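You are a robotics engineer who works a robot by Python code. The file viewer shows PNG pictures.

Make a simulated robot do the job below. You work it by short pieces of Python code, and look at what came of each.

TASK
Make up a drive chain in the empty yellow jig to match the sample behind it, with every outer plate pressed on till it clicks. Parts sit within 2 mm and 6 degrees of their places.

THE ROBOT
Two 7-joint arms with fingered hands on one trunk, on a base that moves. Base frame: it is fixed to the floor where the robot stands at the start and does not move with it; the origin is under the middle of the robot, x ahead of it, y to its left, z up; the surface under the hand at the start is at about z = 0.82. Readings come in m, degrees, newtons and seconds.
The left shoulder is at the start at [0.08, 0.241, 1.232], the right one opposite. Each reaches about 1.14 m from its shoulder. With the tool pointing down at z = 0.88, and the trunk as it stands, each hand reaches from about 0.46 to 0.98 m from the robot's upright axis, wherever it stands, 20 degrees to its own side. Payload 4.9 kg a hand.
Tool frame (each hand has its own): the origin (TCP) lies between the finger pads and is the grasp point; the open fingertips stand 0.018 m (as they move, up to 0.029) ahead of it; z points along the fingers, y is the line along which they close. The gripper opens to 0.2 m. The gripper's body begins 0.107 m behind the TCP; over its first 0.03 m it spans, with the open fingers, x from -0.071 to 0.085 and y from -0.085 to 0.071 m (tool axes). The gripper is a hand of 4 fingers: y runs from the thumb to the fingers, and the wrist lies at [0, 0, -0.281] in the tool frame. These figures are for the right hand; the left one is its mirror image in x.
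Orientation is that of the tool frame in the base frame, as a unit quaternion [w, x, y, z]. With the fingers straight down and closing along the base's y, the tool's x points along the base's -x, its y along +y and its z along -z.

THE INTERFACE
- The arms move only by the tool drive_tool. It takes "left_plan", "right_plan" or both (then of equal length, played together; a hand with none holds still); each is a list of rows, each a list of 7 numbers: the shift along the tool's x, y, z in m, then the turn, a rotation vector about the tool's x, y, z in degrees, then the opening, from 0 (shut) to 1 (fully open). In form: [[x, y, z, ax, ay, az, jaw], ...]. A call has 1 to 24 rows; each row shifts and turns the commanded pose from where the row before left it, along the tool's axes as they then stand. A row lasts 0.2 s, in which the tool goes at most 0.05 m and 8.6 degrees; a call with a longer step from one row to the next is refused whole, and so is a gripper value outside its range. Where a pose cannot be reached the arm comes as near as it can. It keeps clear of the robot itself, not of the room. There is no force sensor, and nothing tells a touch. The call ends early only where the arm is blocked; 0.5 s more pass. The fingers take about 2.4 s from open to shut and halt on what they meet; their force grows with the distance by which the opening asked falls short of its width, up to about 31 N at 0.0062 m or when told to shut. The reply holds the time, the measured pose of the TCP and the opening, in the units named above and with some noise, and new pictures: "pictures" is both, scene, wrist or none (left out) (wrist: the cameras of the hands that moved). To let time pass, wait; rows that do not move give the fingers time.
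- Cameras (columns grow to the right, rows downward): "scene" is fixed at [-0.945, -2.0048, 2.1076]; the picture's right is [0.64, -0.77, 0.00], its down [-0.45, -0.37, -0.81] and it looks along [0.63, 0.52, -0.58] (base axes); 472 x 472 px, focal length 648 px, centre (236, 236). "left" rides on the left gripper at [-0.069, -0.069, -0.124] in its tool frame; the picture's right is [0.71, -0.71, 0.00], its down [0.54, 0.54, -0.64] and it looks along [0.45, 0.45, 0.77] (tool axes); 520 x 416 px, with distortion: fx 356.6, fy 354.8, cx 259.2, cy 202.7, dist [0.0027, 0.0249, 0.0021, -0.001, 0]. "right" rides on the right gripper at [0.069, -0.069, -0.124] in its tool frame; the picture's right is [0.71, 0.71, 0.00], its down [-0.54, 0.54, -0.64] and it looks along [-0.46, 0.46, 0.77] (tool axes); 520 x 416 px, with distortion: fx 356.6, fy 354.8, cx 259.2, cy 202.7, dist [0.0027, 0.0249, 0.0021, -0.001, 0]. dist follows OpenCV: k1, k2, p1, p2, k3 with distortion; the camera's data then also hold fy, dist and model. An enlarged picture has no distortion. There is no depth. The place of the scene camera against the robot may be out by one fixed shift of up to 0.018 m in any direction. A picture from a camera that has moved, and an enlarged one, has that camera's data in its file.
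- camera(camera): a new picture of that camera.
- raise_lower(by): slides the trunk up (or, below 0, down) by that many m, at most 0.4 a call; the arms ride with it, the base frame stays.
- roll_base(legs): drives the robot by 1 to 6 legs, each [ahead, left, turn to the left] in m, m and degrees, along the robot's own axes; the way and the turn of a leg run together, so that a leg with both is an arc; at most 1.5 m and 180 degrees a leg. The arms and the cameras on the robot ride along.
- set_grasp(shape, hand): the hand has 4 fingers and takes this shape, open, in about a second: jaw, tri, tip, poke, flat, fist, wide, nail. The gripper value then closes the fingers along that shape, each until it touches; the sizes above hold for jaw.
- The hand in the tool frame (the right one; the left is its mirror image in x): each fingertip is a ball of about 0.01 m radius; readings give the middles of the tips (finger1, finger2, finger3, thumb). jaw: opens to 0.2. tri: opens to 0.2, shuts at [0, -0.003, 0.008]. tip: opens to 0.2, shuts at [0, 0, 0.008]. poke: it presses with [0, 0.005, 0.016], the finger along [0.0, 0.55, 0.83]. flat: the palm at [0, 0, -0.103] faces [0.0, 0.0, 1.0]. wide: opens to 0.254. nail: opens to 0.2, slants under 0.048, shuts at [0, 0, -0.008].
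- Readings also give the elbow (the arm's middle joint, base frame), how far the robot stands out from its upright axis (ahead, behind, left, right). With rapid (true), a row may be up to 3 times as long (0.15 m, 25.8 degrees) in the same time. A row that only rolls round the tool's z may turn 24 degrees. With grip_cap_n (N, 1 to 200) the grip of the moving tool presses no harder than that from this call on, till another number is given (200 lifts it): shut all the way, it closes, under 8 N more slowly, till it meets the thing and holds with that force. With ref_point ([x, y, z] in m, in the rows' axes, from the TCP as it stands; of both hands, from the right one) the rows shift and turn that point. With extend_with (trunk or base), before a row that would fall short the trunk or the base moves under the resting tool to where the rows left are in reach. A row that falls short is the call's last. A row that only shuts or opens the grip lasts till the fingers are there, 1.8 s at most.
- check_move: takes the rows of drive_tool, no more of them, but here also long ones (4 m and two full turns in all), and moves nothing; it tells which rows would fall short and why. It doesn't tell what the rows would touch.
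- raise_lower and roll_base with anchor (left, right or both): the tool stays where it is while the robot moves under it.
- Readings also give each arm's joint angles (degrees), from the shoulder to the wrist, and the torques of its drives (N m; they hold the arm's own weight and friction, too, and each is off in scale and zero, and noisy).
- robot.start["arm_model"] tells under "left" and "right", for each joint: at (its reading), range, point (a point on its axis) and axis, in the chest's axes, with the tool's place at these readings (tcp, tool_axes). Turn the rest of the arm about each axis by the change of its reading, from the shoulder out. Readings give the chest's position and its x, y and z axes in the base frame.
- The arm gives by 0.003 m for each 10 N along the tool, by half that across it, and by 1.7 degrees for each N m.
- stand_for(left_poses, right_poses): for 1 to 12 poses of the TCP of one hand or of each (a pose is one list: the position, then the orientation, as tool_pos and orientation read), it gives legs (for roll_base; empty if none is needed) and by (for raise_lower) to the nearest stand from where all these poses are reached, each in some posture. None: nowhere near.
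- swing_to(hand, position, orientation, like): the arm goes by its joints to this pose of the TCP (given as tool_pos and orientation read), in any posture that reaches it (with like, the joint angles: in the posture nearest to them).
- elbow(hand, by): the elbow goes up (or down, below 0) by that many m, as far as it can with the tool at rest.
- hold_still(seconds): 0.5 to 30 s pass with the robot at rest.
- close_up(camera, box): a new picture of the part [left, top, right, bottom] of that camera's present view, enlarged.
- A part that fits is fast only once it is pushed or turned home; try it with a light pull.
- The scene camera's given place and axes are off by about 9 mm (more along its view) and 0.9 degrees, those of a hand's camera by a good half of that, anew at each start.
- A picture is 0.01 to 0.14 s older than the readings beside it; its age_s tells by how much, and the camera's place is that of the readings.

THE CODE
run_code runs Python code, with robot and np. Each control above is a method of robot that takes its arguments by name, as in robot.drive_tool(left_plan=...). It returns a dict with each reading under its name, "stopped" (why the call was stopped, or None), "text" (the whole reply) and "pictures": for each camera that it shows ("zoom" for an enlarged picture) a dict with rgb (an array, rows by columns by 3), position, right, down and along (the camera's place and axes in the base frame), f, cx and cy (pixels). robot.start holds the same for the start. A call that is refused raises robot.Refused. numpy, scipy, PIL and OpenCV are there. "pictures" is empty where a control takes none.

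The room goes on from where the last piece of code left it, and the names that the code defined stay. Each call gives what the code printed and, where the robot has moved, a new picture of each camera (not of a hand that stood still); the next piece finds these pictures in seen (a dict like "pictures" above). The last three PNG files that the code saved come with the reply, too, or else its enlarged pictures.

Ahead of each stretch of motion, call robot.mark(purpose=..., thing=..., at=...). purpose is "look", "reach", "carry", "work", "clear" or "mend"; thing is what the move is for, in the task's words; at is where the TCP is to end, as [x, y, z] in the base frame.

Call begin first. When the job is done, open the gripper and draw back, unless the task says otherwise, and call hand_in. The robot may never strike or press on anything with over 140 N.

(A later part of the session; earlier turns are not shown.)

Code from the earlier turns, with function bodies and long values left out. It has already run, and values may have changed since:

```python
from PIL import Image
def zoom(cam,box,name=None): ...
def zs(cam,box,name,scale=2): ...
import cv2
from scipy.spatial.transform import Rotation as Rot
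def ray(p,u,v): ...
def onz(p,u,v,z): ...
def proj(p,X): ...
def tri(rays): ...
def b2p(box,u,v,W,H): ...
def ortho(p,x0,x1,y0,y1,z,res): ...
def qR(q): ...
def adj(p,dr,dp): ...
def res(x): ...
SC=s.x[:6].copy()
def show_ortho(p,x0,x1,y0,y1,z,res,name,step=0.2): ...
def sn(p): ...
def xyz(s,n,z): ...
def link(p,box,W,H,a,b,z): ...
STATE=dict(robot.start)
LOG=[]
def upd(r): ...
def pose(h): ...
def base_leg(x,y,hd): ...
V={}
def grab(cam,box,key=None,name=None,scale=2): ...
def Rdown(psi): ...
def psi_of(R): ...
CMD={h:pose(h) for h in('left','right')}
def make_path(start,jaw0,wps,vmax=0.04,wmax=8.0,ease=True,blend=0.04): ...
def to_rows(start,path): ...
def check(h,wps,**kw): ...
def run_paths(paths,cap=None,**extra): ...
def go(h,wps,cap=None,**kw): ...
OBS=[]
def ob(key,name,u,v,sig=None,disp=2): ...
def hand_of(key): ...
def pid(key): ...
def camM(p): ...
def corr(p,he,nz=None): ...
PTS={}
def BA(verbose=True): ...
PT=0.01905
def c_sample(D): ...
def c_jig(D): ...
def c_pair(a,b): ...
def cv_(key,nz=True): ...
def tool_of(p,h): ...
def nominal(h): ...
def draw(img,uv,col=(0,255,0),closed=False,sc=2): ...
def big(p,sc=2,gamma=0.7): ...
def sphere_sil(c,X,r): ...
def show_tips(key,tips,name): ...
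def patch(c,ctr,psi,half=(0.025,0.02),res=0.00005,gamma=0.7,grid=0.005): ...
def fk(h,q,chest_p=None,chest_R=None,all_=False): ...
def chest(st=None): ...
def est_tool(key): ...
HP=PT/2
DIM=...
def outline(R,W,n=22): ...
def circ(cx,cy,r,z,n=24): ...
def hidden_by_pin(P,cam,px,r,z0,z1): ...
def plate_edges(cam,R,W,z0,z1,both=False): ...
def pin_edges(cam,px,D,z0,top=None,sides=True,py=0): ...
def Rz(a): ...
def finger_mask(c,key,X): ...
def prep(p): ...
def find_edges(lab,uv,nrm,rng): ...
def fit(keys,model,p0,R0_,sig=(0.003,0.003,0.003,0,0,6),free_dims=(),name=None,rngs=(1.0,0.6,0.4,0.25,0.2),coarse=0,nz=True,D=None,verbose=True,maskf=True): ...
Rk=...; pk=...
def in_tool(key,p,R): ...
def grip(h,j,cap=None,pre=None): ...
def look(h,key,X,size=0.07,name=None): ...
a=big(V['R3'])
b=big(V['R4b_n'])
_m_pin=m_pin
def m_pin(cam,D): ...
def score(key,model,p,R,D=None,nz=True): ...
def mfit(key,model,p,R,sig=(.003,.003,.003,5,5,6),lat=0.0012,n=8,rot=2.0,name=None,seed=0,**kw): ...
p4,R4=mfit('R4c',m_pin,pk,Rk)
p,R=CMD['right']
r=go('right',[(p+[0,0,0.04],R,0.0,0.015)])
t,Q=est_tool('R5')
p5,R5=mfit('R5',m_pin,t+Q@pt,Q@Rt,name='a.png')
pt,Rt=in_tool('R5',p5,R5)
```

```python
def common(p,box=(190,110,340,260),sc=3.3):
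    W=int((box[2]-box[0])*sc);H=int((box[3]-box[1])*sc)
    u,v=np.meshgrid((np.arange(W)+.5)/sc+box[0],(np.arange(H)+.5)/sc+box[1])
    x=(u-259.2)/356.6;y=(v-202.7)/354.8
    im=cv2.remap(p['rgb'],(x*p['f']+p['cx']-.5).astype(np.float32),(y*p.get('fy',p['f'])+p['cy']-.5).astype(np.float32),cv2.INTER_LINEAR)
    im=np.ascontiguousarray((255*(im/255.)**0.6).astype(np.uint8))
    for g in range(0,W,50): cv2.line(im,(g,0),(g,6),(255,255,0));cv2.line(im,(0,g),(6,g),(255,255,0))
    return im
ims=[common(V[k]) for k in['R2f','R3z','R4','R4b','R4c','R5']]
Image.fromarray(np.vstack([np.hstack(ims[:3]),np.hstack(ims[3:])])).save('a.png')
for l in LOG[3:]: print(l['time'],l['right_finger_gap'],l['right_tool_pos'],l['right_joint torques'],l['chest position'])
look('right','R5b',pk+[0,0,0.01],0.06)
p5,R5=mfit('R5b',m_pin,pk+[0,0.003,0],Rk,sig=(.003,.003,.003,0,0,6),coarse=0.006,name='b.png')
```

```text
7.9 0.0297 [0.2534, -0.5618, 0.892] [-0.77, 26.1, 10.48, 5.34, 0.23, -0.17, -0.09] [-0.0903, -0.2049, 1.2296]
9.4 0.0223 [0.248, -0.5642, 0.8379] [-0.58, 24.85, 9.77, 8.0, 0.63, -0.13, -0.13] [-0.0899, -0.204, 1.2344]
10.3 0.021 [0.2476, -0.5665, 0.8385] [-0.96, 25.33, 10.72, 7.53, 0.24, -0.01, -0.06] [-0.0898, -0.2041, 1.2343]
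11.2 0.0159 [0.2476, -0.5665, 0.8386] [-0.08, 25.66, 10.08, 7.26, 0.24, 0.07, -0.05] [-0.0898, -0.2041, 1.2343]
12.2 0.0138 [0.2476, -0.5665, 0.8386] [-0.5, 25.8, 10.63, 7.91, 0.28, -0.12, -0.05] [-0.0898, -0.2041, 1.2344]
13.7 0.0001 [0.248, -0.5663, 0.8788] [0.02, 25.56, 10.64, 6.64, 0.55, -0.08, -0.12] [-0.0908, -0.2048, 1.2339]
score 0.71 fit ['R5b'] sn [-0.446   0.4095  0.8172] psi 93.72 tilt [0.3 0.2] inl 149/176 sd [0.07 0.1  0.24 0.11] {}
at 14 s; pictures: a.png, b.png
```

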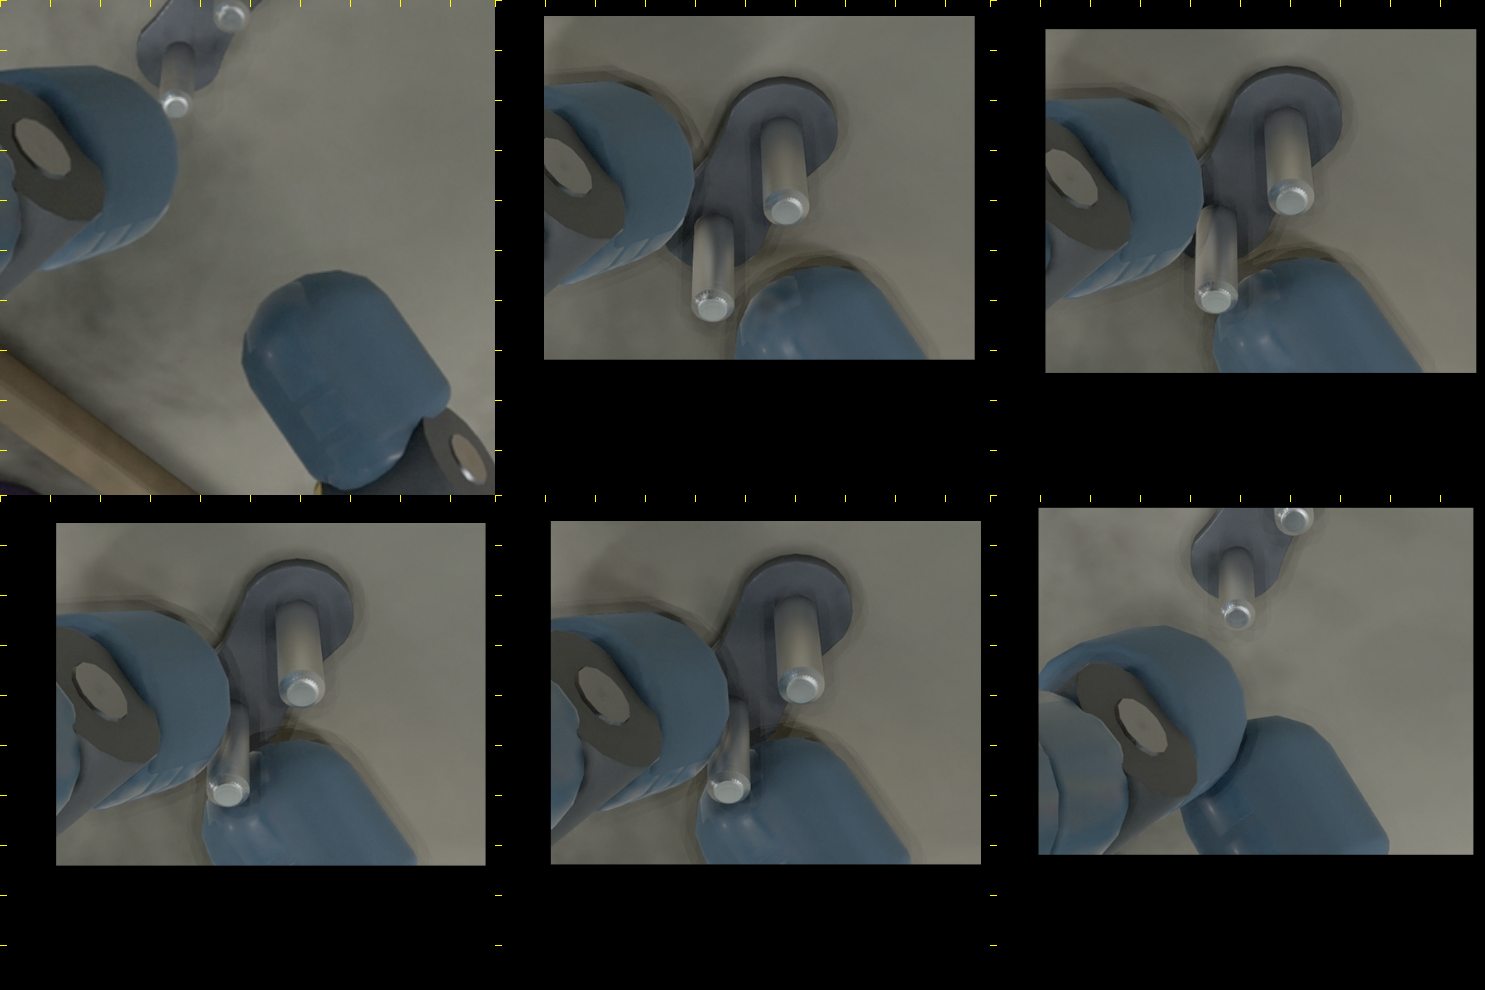

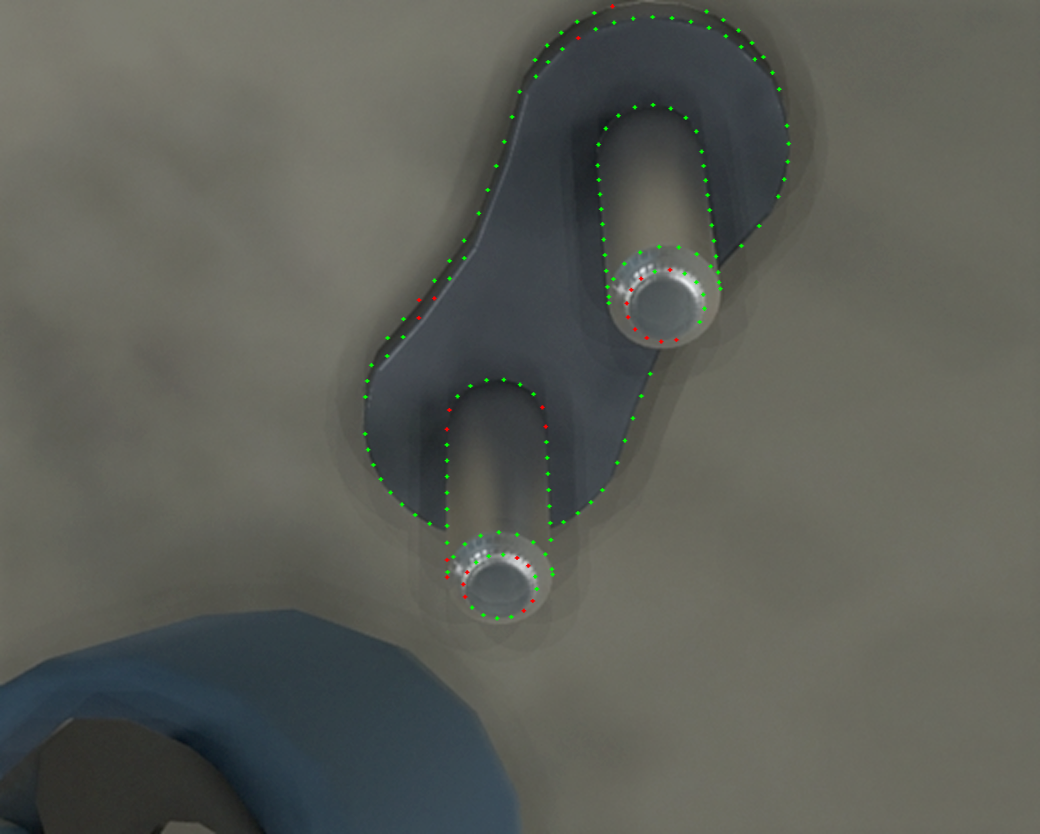

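```python
robot.mark(purpose='mend',thing='dark pin link',at=[0.25,-0.561,0.843])
t,Q=est_tool('R5b');top=p5+R5@[-HP,0,DIM['H']]
d=top+[0,0,0.005]-t;print(d)
p,R=CMD['right']
r=go('right',[(p+[d[0],d[1],-0.008],R,0.10,0.02),(p+d,R,0.10,0.012)])
look('right','R6',top-[0,0,0.01],0.06)
p6,R6=mfit('R6',m_pin,p5,R5,sig=(.003,.003,.003,0,0,3),name='a.png');pt,Rt=in_tool('R6',p6,R6);print(np.round((pt+Rt@[-HP,0,DIM['H']])*1e3,2),r['right_fingertips'])
```

```text
[ 0.00073238  0.00586424 -0.03610584]
right t 15.3 sn [-0.4547  0.4128  0.8416] err mm [-0.2  1.   0.1] deg [-0.23  0.11  0.21] gap 0.0185 j [65.9, 77.1, -103.0, 140.2, 71.6, -92.1, 72.0]
score 0.62 fit ['R6'] sn [-0.445   0.4099  0.8169] psi 93.75 tilt [0.3 0.2] inl 114/130 sd [0.1  0.16 0.29 0.11] {}
[ 0.44 -0.47  4.09] [[0.1468, 0.0, -0.0129], [-0.0001, 0.0191, 0.0083], [-0.1445, -0.0004, -0.0125], [-0.0001, -0.02, 0.0085]]
at 15 s; pictures: scene, right, a.png
```

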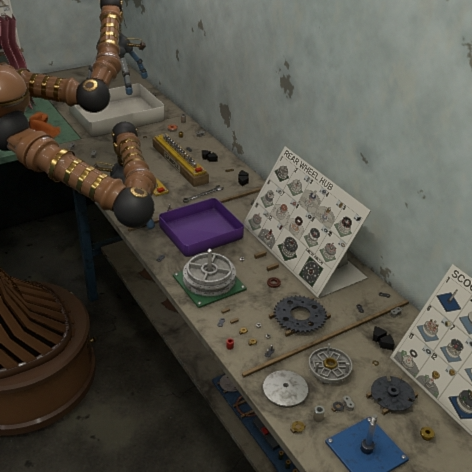

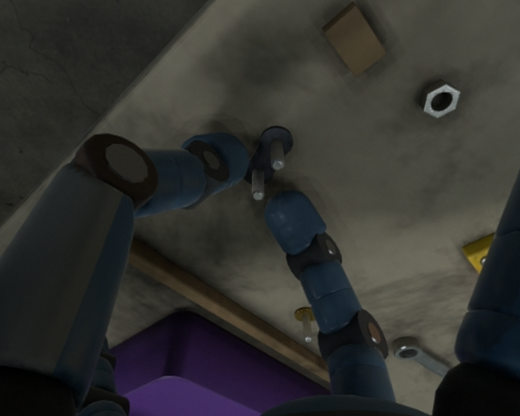

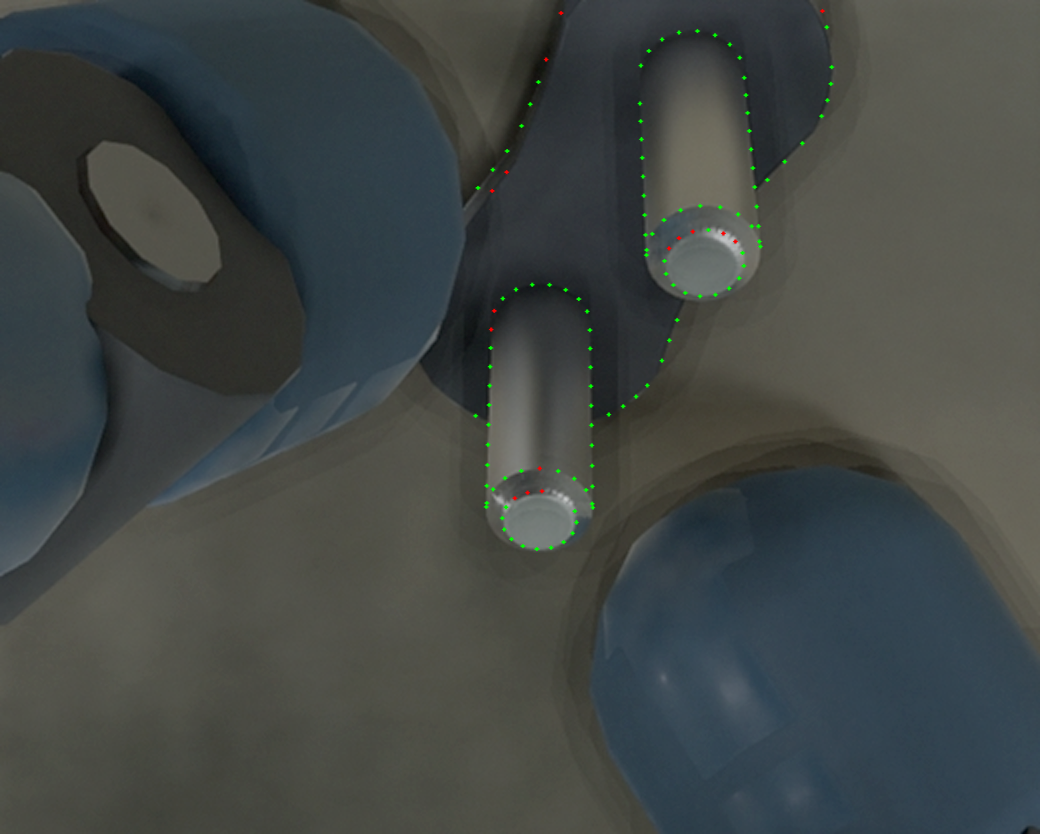

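```python
p,R=CMD['right']
r=grip('right',0.0,cap=12,pre=[(p+R@[0.0005,0,-0.0007],R,0.07)])
look('right','R7',p6+[0,0,0.01],0.06)
p7,R7=mfit('R7',m_pin,p6,R6,name='a.png');pt,Rt=in_tool('R7',p7,R7);print(np.round((pt+Rt@[-HP,0,DIM['H']])*1e3,2))
```

```text
right t 17.3 sn [-0.4533  0.4127  0.8428] err mm [-0.   1.9  0.6] deg [-0.23  0.11  0.21] gap 0.0 j [65.9, 77.1, -102.8, 140.3, 71.7, -92.1, 72.0]
tips [[0.1308, -0.0012, -0.0023], [-0.0001, 0.0097, 0.0089], [-0.1303, 0.0002, -0.001], [-0.0003, -0.01, 0.0076]] tq [-0.04, 26.0, 10.23, 7.27, 0.12, 0.0, -0.09]
score 0.80 fit ['R7'] sn [-0.4463  0.41    0.8187] psi 102.79 tilt [-1.6  1.1] inl 113/120 sd [0.1  0.14 0.33 0.16 0.13 0.13] {}
[2.02 0.6  4.56]
at 17 s; pictures: scene, right, a.png
```

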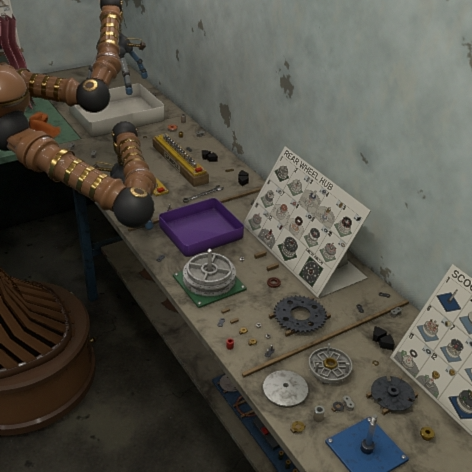

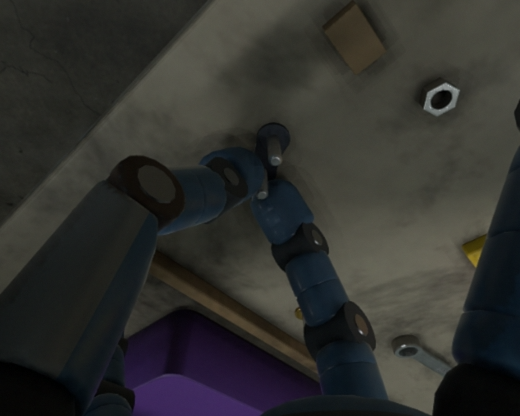

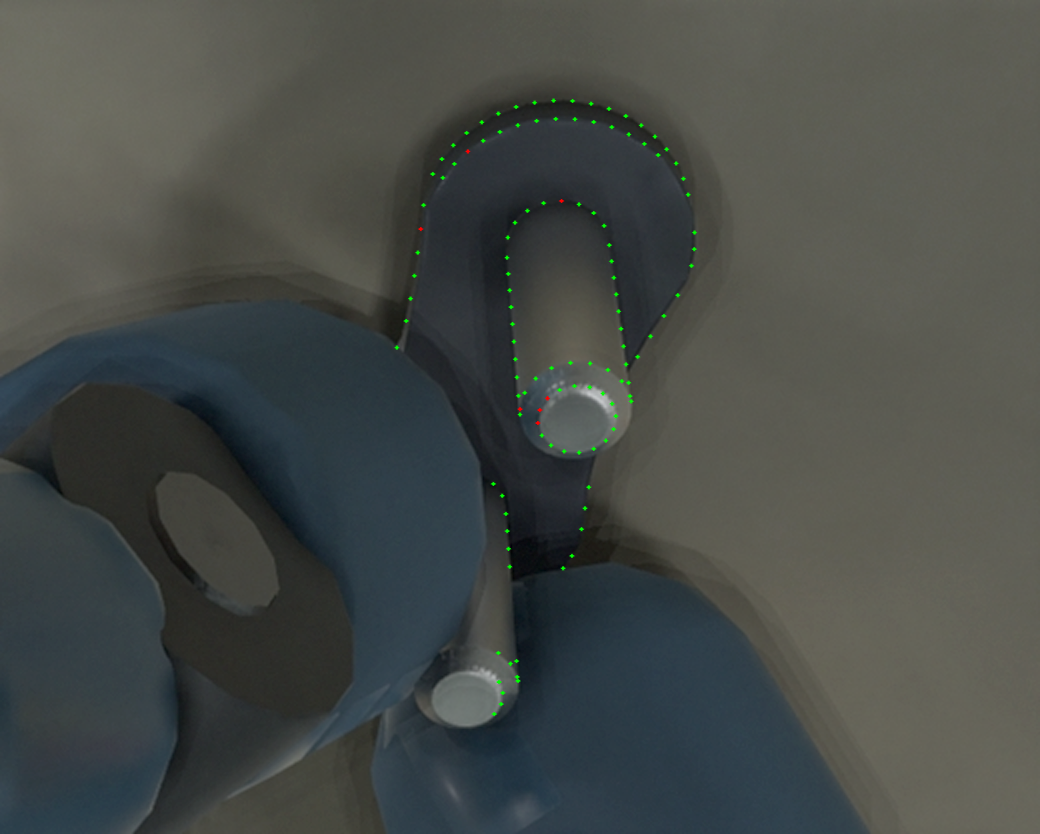

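```python
robot.mark(purpose='carry',thing='dark pin link',at=list(xyz(-0.338,0.561,0.85)))
p,R=CMD['right']
r=go('right',[(p+[0,0,0.024],R,0.0,0.008)]);print(r['right_fingertips'])
HELD={'right':(pt,Rt)}
def held(h,key,model,name='a.png',size=0.06,sig=(.003,.003,.003,5,5,6),**kw):
    pt,Rt=HELD[h];t,Q=pose(h);look(h,key,t+Q@(pt+Rt@[0,0,0.008]),size)
    t,Q=est_tool(key);p,R=mfit(key,model,t+Q@pt,Q@Rt,sig=sig,name=name,**kw);HELD[h]=in_tool(key,p,R)
    pt,Rt=HELD[h];print('in tool mm',np.round(pt*1e3,2),'yaw %.1f'%np.degrees(np.arctan2(Rt[1,0],Rt[0,0])),'up',np.round(Rt[:,2],3),'pin a top',np.round((pt+Rt@[-HP,0,DIM['H']])*1e3,2))
    return p,R
held('right','R8',m_pin)
```

```text
right t 18.8 sn [-0.454   0.4109  0.8674] err mm [-1.9  1.8  1.2] deg [-0.23  0.11  0.21] gap 0.0002 j [65.6, 78.8, -99.6, 141.5, 75.2, -93.1, 73.0]
[[0.1203, -0.0007, 0.0052], [-0.0001, 0.0097, 0.0089], [-0.1181, -0.0007, 0.0053], [-0.0003, -0.01, 0.0076]]
score 0.74 fit ['R8'] sn [-0.4453  0.4076  0.8401] psi 103.59 tilt [-1.8  2.2] inl 103/120 sd [0.1  0.14 0.34 0.16 0.13 0.12] {}
in tool mm [ 9.36 -4.01 26.78] yaw -28.4 up [ 0.043  0.019 -0.999] pin a top [1.91 0.92 5.21]
at 19 s; pictures: scene, right, a.png
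```

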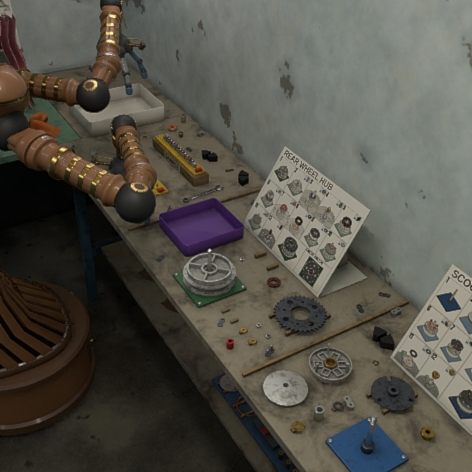

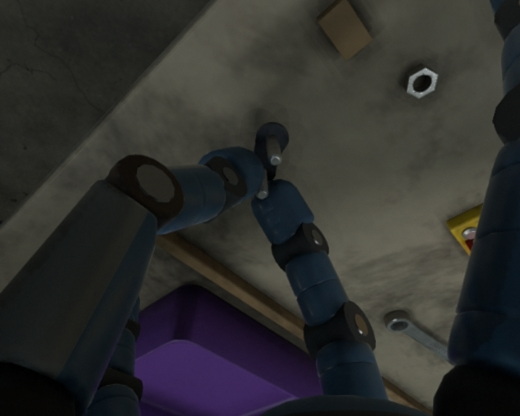

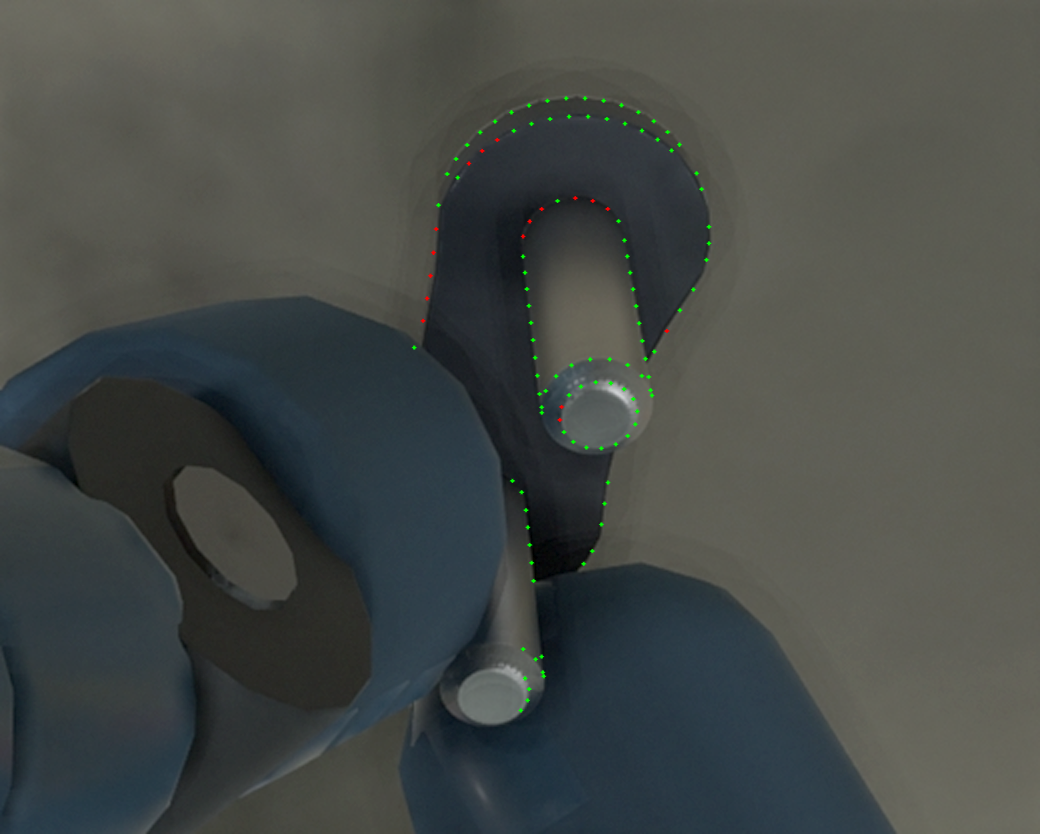

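```python
jd=PTS['pinL']-PTS['pinR'];JPSI=np.degrees(np.arctan2(jd[1],jd[0]));JU=Rz(JPSI)[:,0]
ZF=PTS['pinR'][2]+0.0034-DIM['H']
J0=np.r_[PTS['pinR'][:2],ZF];print(JPSI,J0)
def jigpt(i,dz=0): return J0+JU*PT*i+[0,0,dz]
def tool_for(h,p,R):
    pt,Rt=HELD[h];Q=R@Rt.T;return p-Q@pt,Q
def to_cmd(h,key,p,Q):
    """commanded pose that brings the tool from its estimate in view key to (p,Q)"""
    t,E=est_tool(key);cp,cR=V[key].get('cmd',CMD[h]);dR=Q@E.T
    return cp+(p-t),dR@cR
_grab=grab
def grab(cam,box,key=None,name=None,scale=2):
    p=_grab(cam,box,key,name,scale)
    if cam in CMD: p['cmd']=CMD[cam]
    return p
tp,tQ=to_cmd('right','R8',*tool_for('right',jigpt(1.5,0.016),Rz(JPSI)))
print(sn(tp),psi_of(tQ))
robot.mark(purpose='carry',thing='dark pin link',at=list(tp-[0,0,0.016]))
p,R=CMD['right']
wps=[(p+[0,0,0.02]+0.15*(tp-p)*[1,1,0],R,0),(tp+[0,0,0.018]-0.1*(tp-p)*[1,1,0],tQ,0),(tp,tQ,0,0.02)]
print(check('right',wps))
r=go('right',wps);print(r['right_fingertips'])
held('right','R9',m_pin)
look('right','R9j',jigpt(2.5),0.16,'b.png');
```

```text
71.7843694712327 [ 0.42057521 -0.5162773   0.82378689]
[-0.34106524  0.56068423  0.86548347] 43.257997205085196
every row is in reach
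right fingertips at the last pose, as now bent (base frame): [[0.512, -0.416, 0.867], [0.431, -0.506, 0.858], [0.339, -0.579, 0.856], [0.418, -0.491, 0.858]]
right t 20.9 sn [-0.3391  0.5589  0.8669] err mm [-1.1  2.4  1.4] deg [-0.3  -0.11 -0.06] gap 0.0 j [43.9, 75.5, -91.4, 119.0, 74.5, -93.5, 102.8]
[[0.116, 0.0001, 0.006], [-0.0001, 0.0098, 0.0087], [-0.115, -0.0003, 0.0061], [-0.0003, -0.01, 0.0076]]
score 0.82 fit ['R9'] sn [-0.3294  0.5619  0.8414] psi 69.59 tilt [-1.3 -1. ] inl 109/119 sd [0.03 0.14 0.28 0.16 0.12 0.12] {}
in tool mm [ 9.99 -3.98 26.06] yaw -26.5 up [ 0.057 -0.003 -0.998] pin a top [2.69 0.2  4.29]
at 21 s; pictures: scene, right, a.png, b.png
```

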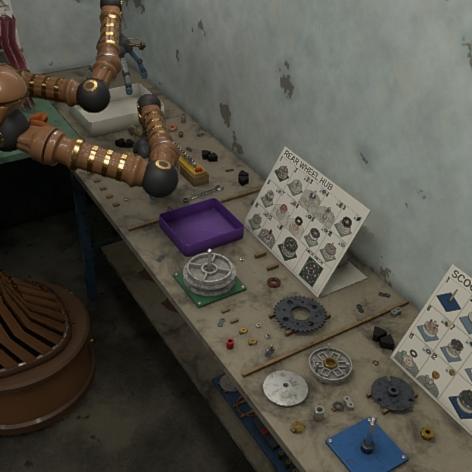

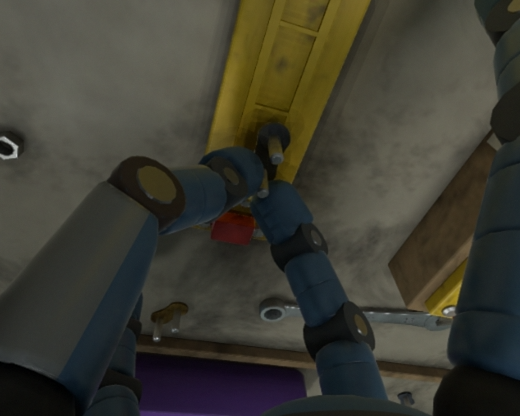

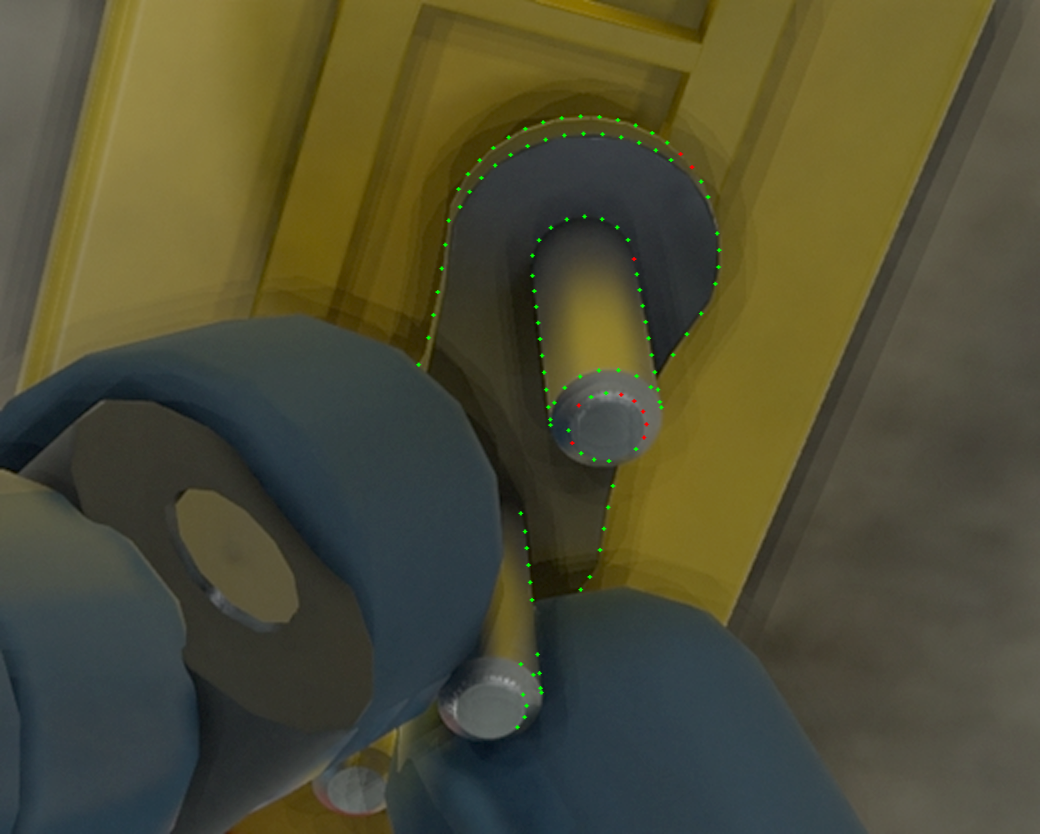

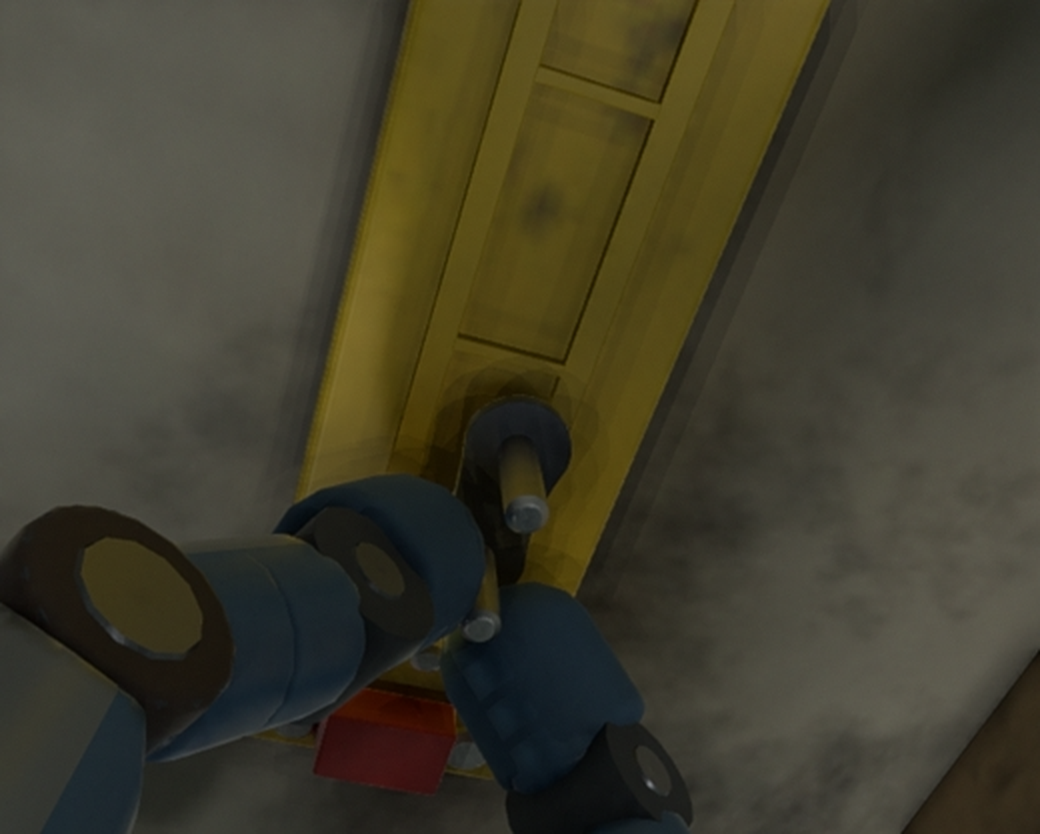

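```python
look('right','R9k',jigpt(3.8),0.095,'b.png')
look('right','R9r',jigpt(-1),0.06,'c.png')
ims=[patch(cv_(k),jigpt(2.5,0.0026),JPSI,half=(0.09,0.03),res=0.00013,gamma=0.6) for k in('R9j','R1jig')]
Image.fromarray(np.vstack(ims)).save('a.png')
```

```text
at 21 s; pictures: b.png, c.png, a.png
```

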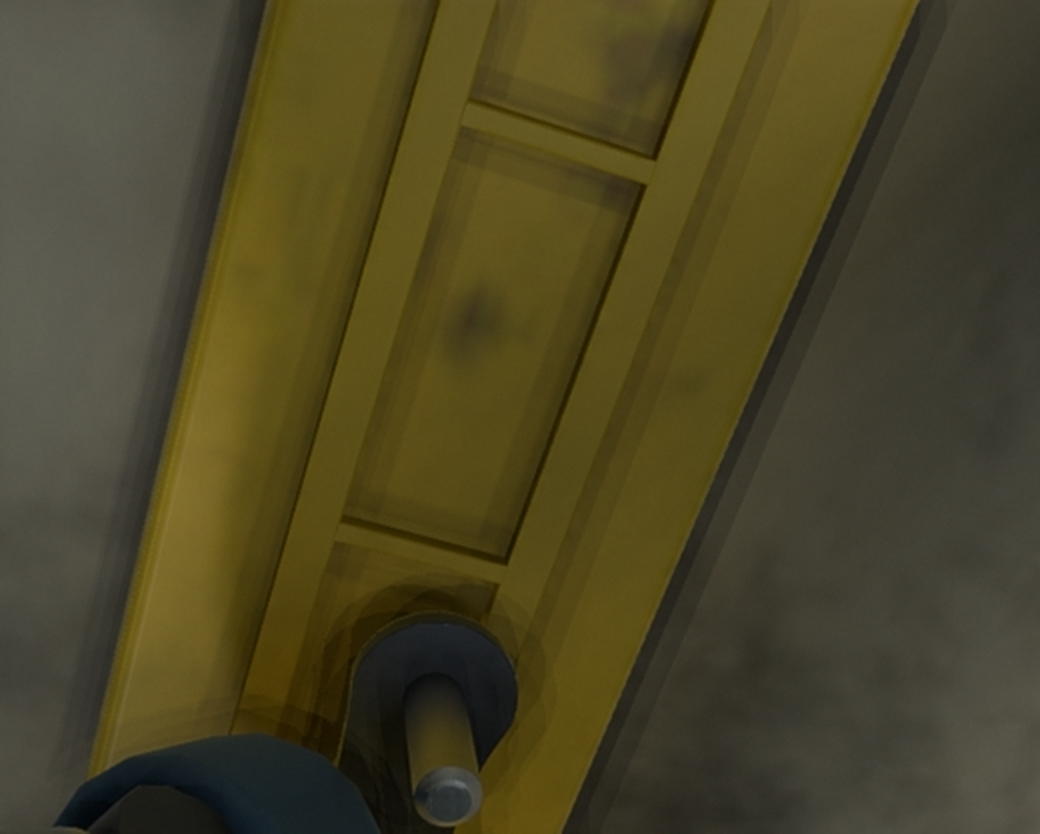

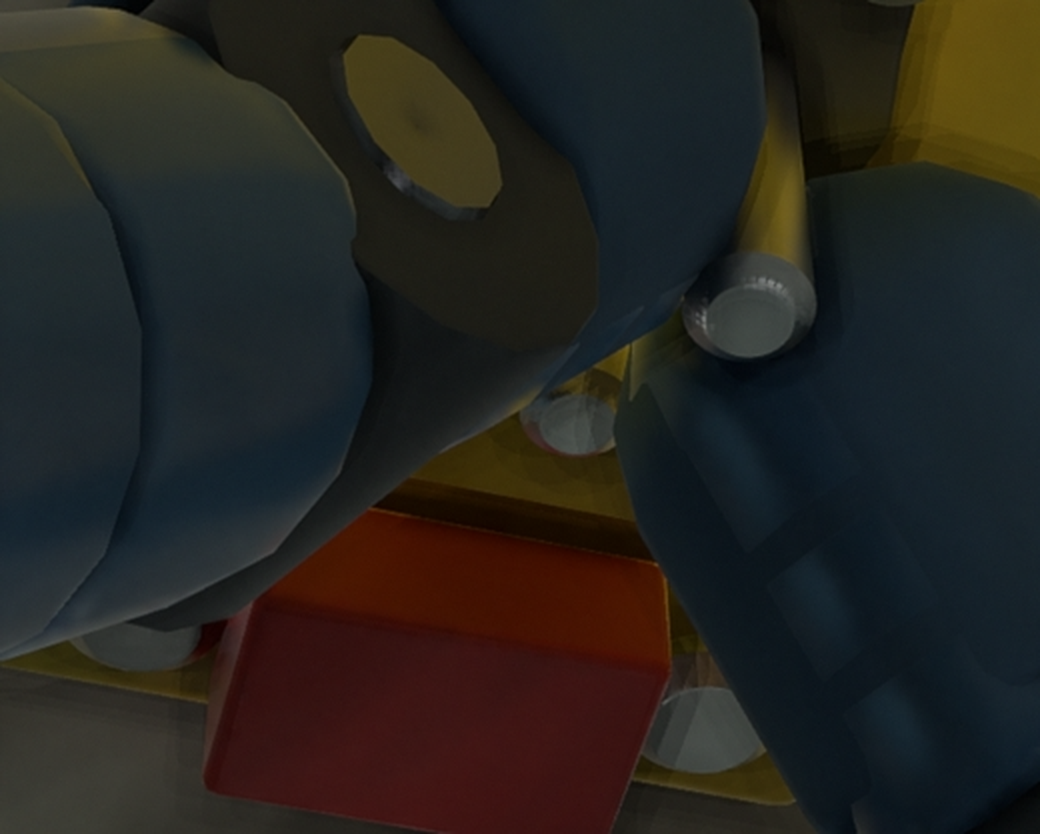

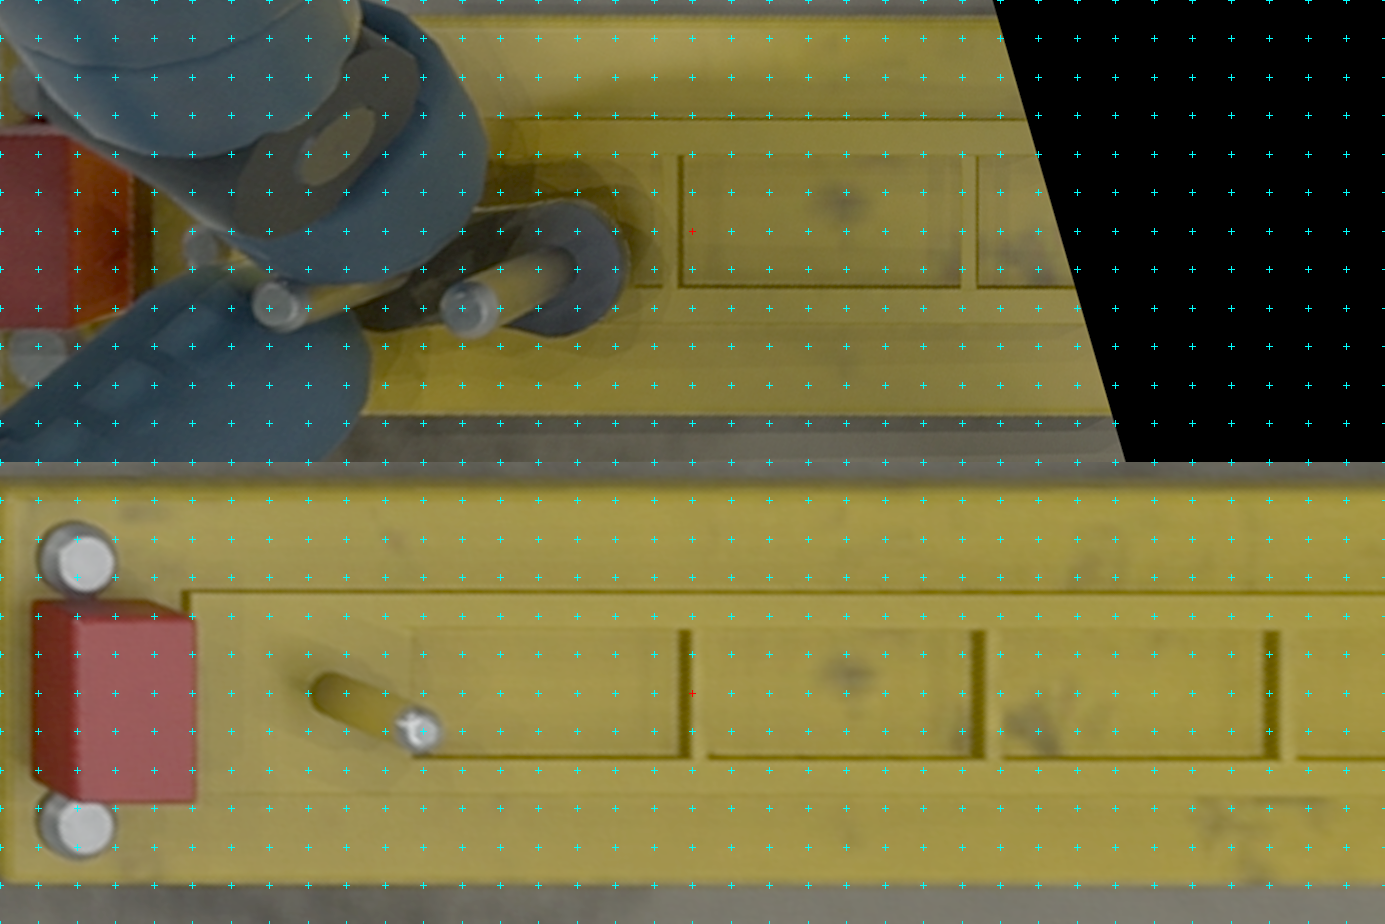

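```python
DIM.update(pl=0.0181,pw=0.0086,pd=0.0026,sw=0.0131,eH=0.0179)
FILLED=set()
def seg(a,b,n):
    a=np.array(a,float);b=np.array(b,float);t=np.linspace(0.08,0.92,n)[:,None]
    return a+(b-a)*t,np.tile((b-a)/np.linalg.norm(b-a),(n,1))
def jig_model(i0=0,blockers=(),filled=None):
    """jig edges, origin at pin index i0 on the pocket floor; blockers: (centre, radius) spheres in jig axes"""
    def m(cam,D):
        Ps=[];Ts=[];d=D['pd'];fl=FILLED if filled is None else filled
        def add(a,b,n): p,t=seg(a,b,n);Ps.append(p);Ts.append(t)
        def wall(a,b,nrm,n):
            add(a+[d],b+[d],n);mid=(np.array(a)+b)/2
            Ps.append(seg(a+[0],b+[0],n)[0]);Ts.append(Ts[-1])
            v=cam-np.r_[mid,0];Ok.append(np.ones(n,bool));Ok.append(np.full(n,(v[:2]@nrm)/v[2]*d>0.0003 and vis))
        Ok=[]
        for k in range(1,7):
            c=(2*k-0.5-i0)*PT;l,w=D['pl'],D['pw'];vis=k not in fl
            if vis:
                wall([c-l,w],[c+l,w],[0,-1],10);wall([c-l,-w],[c+l,-w],[0,1],10)
                wall([c-l,-w],[c-l,w],[1,0],10);wall([c+l,-w],[c+l,w],[-1,0],10)
            vis=True
            wall([c-PT,D['sw']],[c+PT,D['sw']],[0,1],8);wall([c-PT,-D['sw']],[c+PT,-D['sw']],[0,-1],8)
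        for i in(0,13):
            p,t=pin_edges(cam,(i-i0)*PT,D,d,top=D['eH']);Ps.append(p);Ts.append(t);Ok.append(np.ones(len(p),bool))
        P=np.vstack(Ps);ok=np.concatenate(Ok)
        for C,r in blockers:
            dv=P-cam;L=np.linalg.norm(dv,axis=1);dv/=L[:,None];s=dv@(C-cam)
            ok&=np.linalg.norm(cam+s[:,None]*dv-C,axis=1)>r
        return P,np.vstack(Ts),ok
    return m
def link_blockers(p,R,pj,Rj,H=0.0213,r=0.0095):
    return [(Rj.T@(p+R@[x,0,z]-pj),rr) for x,z,rr in [(-HP,0.001,r),(0,0.001,r),(HP,0.001,r),(-HP,H*0.5,0.006),(HP,H*0.5,0.006),(-HP,H*0.9,0.005),(HP,H*0.9,0.005)]]
pl,Rl=held('right','R9',m_pin,name=None)
pj,Rj,d=fit(['R1jig'],jig_model(6.5),jigpt(6.5),Rz(JPSI),sig=(.002,.002,.002,0,0,1),free_dims=('pl','pw','pd','sw','eH'),name='a.png',rngs=(0.8,0.6,0.5,0.5))
mj=jig_model(1.5,link_blockers(pl,Rl,jigpt(1.5),Rz(JPSI)))
pj,Rj,d=fit(['R9r','R9','R9j','R9k'],mj,jigpt(1.5)+Rz(JPSI)@[-0.0027,0.0013,0],Rz(JPSI),sig=(.003,.003,.003,0,0,2),free_dims=('pl','pw','pd','sw'),name='b.png',rngs=(0.8,0.5,0.3,0.25))
print(np.round(Rj.T@(pl-pj)*1e3,2))
```

```text
score 0.81 fit ['R9'] sn [-0.3295  0.5619  0.8414] psi 69.58 tilt [-1.3 -1. ] inl 110/121 sd [0.04 0.15 0.3  0.18 0.13 0.13] {}
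in tool mm [ 9.97 -3.96 26.1 ] yaw -26.5 up [ 0.057 -0.004 -0.998] pin a top [2.68 0.21 4.32]
fit ['R1jig'] sn [-0.2344  0.5615  0.8228] psi 71.68 tilt [0. 0.] inl 496/538 sd [0.18 0.27 0.32 0.02] {'pl': np.float64(19.03), 'pw': np.float64(8.81), 'pd': np.float64(4.0), 'sw': np.float64(12.77), 'eH': np.float64(19.65)}
fit ['R9r', 'R9', 'R9j', 'R9k'] sn [-0.331   0.5595  0.8274] psi 71.68 tilt [0. 0.] inl 277/307 sd [0.04 0.07 0.19 0.05] {'pl': np.float64(18.13), 'pw': np.float64(8.6), 'pd': np.float64(2.19), 'sw': np.float64(12.86)}
[ 1.53 -2.41 14.05]
at 21 s; pictures: a.png, b.png
```

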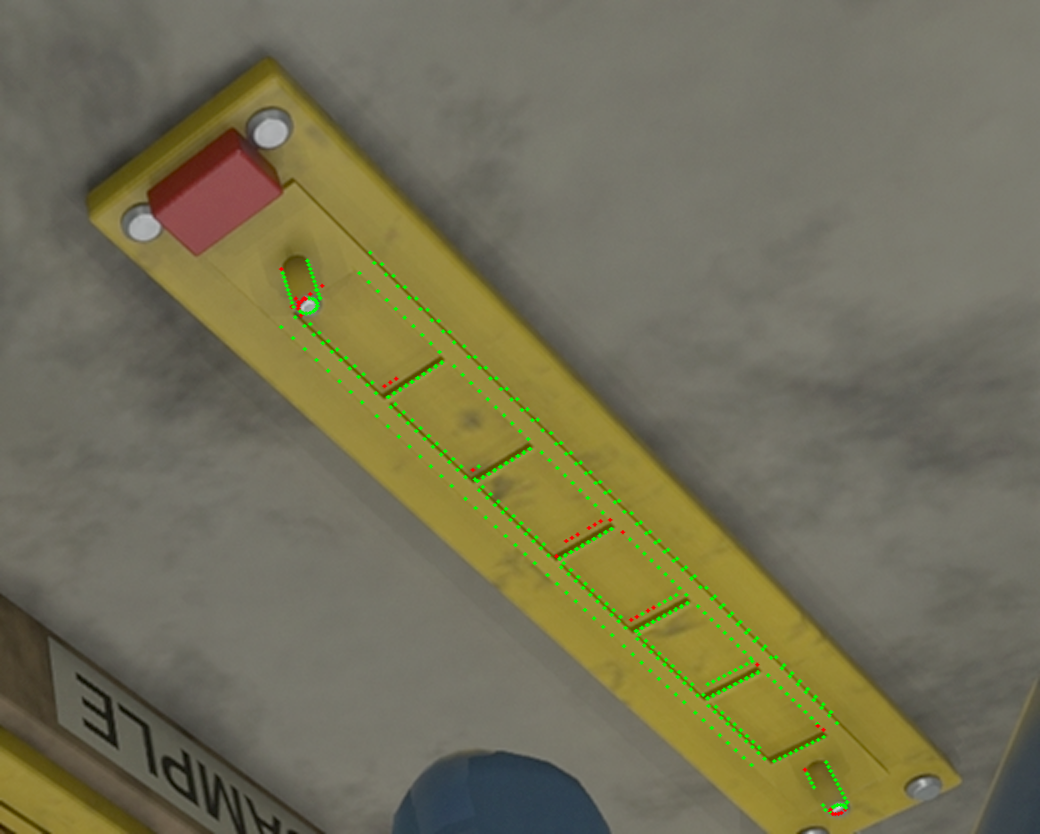

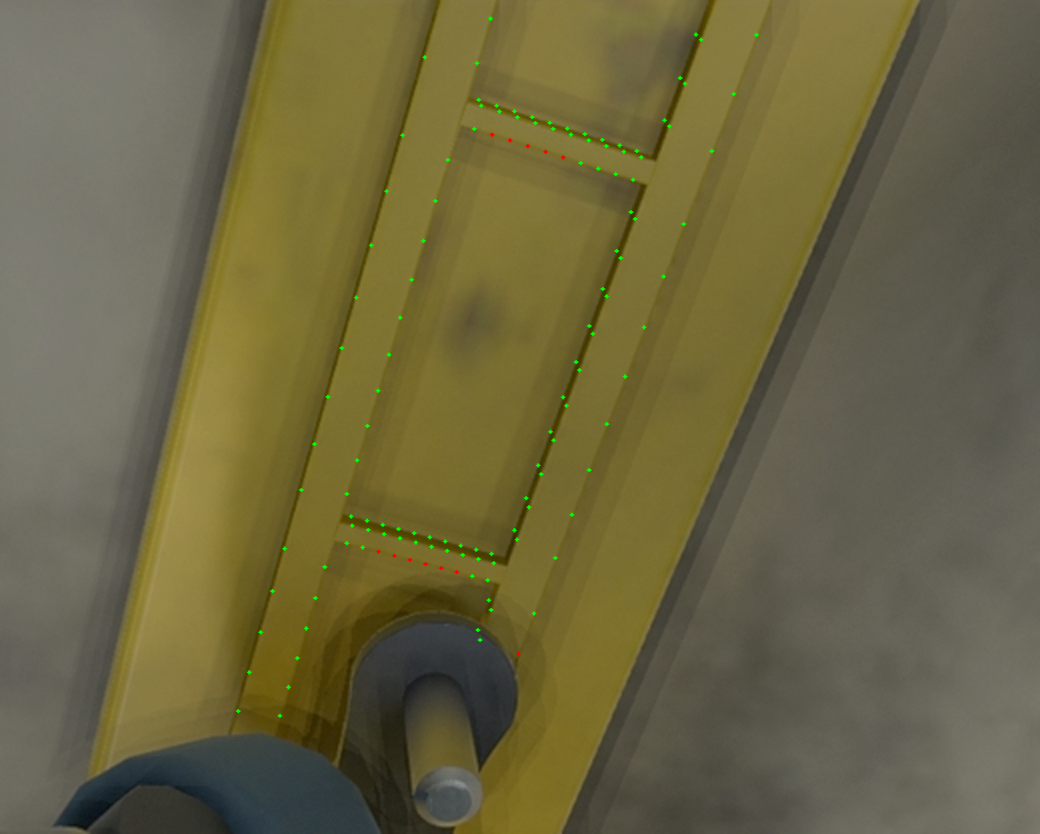

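```python
DIM.update(pl=0.0181,pw=0.0086,pd=0.0022,sw=0.0129)
for fd in [('pl','pw','pd','sw','eH'),('eH',)]:
    pj2,Rj2,d=fit(['R9j','R9','R9k','R9r'],mj,pj,Rj,sig=(.003,.003,.003,0,0,2),free_dims=fd,name='b.png',rngs=(0.5,0.3,0.25,0.2))
    print(np.round(Rj2.T@(pl-pj2)*1e3,2))
print(est_tool('R9')[0],CMD['right'][0],STATE['right_tool_pos'])
# corners for the calibration
def ob3(key,name,X,sig=0.8):
    u,v=proj(cv_(key),X)[0];OBS.append((key,name,u,v,sig))
c=cv_('R1jig');im=big(V['R1jig'],4)
for k in(1,2,3):
    for sx in(-1,1):
        for sy in(-1,1):
            u,v=proj(c,jigpt(2*k-0.5,0.0030)+Rz(JPSI)@[sx*0.0181,sy*0.0086,0])[0];cv2.circle(im,(int(u*4),int(v*4)),2,(255,0,0),-1)
Image.fromarray(im[400:1200,500:1400]).save('a.png')
```

```text
fit ['R9j', 'R9', 'R9k', 'R9r'] sn [-0.331   0.5595  0.8274] psi 71.68 tilt [0. 0.] inl 275/306 sd [0.04 0.07 0.2  0.05] {'pl': np.float64(18.13), 'pw': np.float64(8.59), 'pd': np.float64(2.17), 'sw': np.float64(12.86), 'eH': np.float64(17.9)}
[ 1.51 -2.42 14.02]
fit ['R9j', 'R9', 'R9k', 'R9r'] sn [-0.3311  0.5596  0.8272] psi 71.69 tilt [0. 0.] inl 275/307 sd [0.04 0.06 0.15 0.05] {'eH': np.float64(17.9)}
[ 1.58 -2.37 14.2 ]
[ 0.42410608 -0.4994571   0.86712005] [ 0.42508955 -0.49999119  0.86548347] [0.424, -0.4976, 0.8669]
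at 21 s; pictures: b.png, a.png
```

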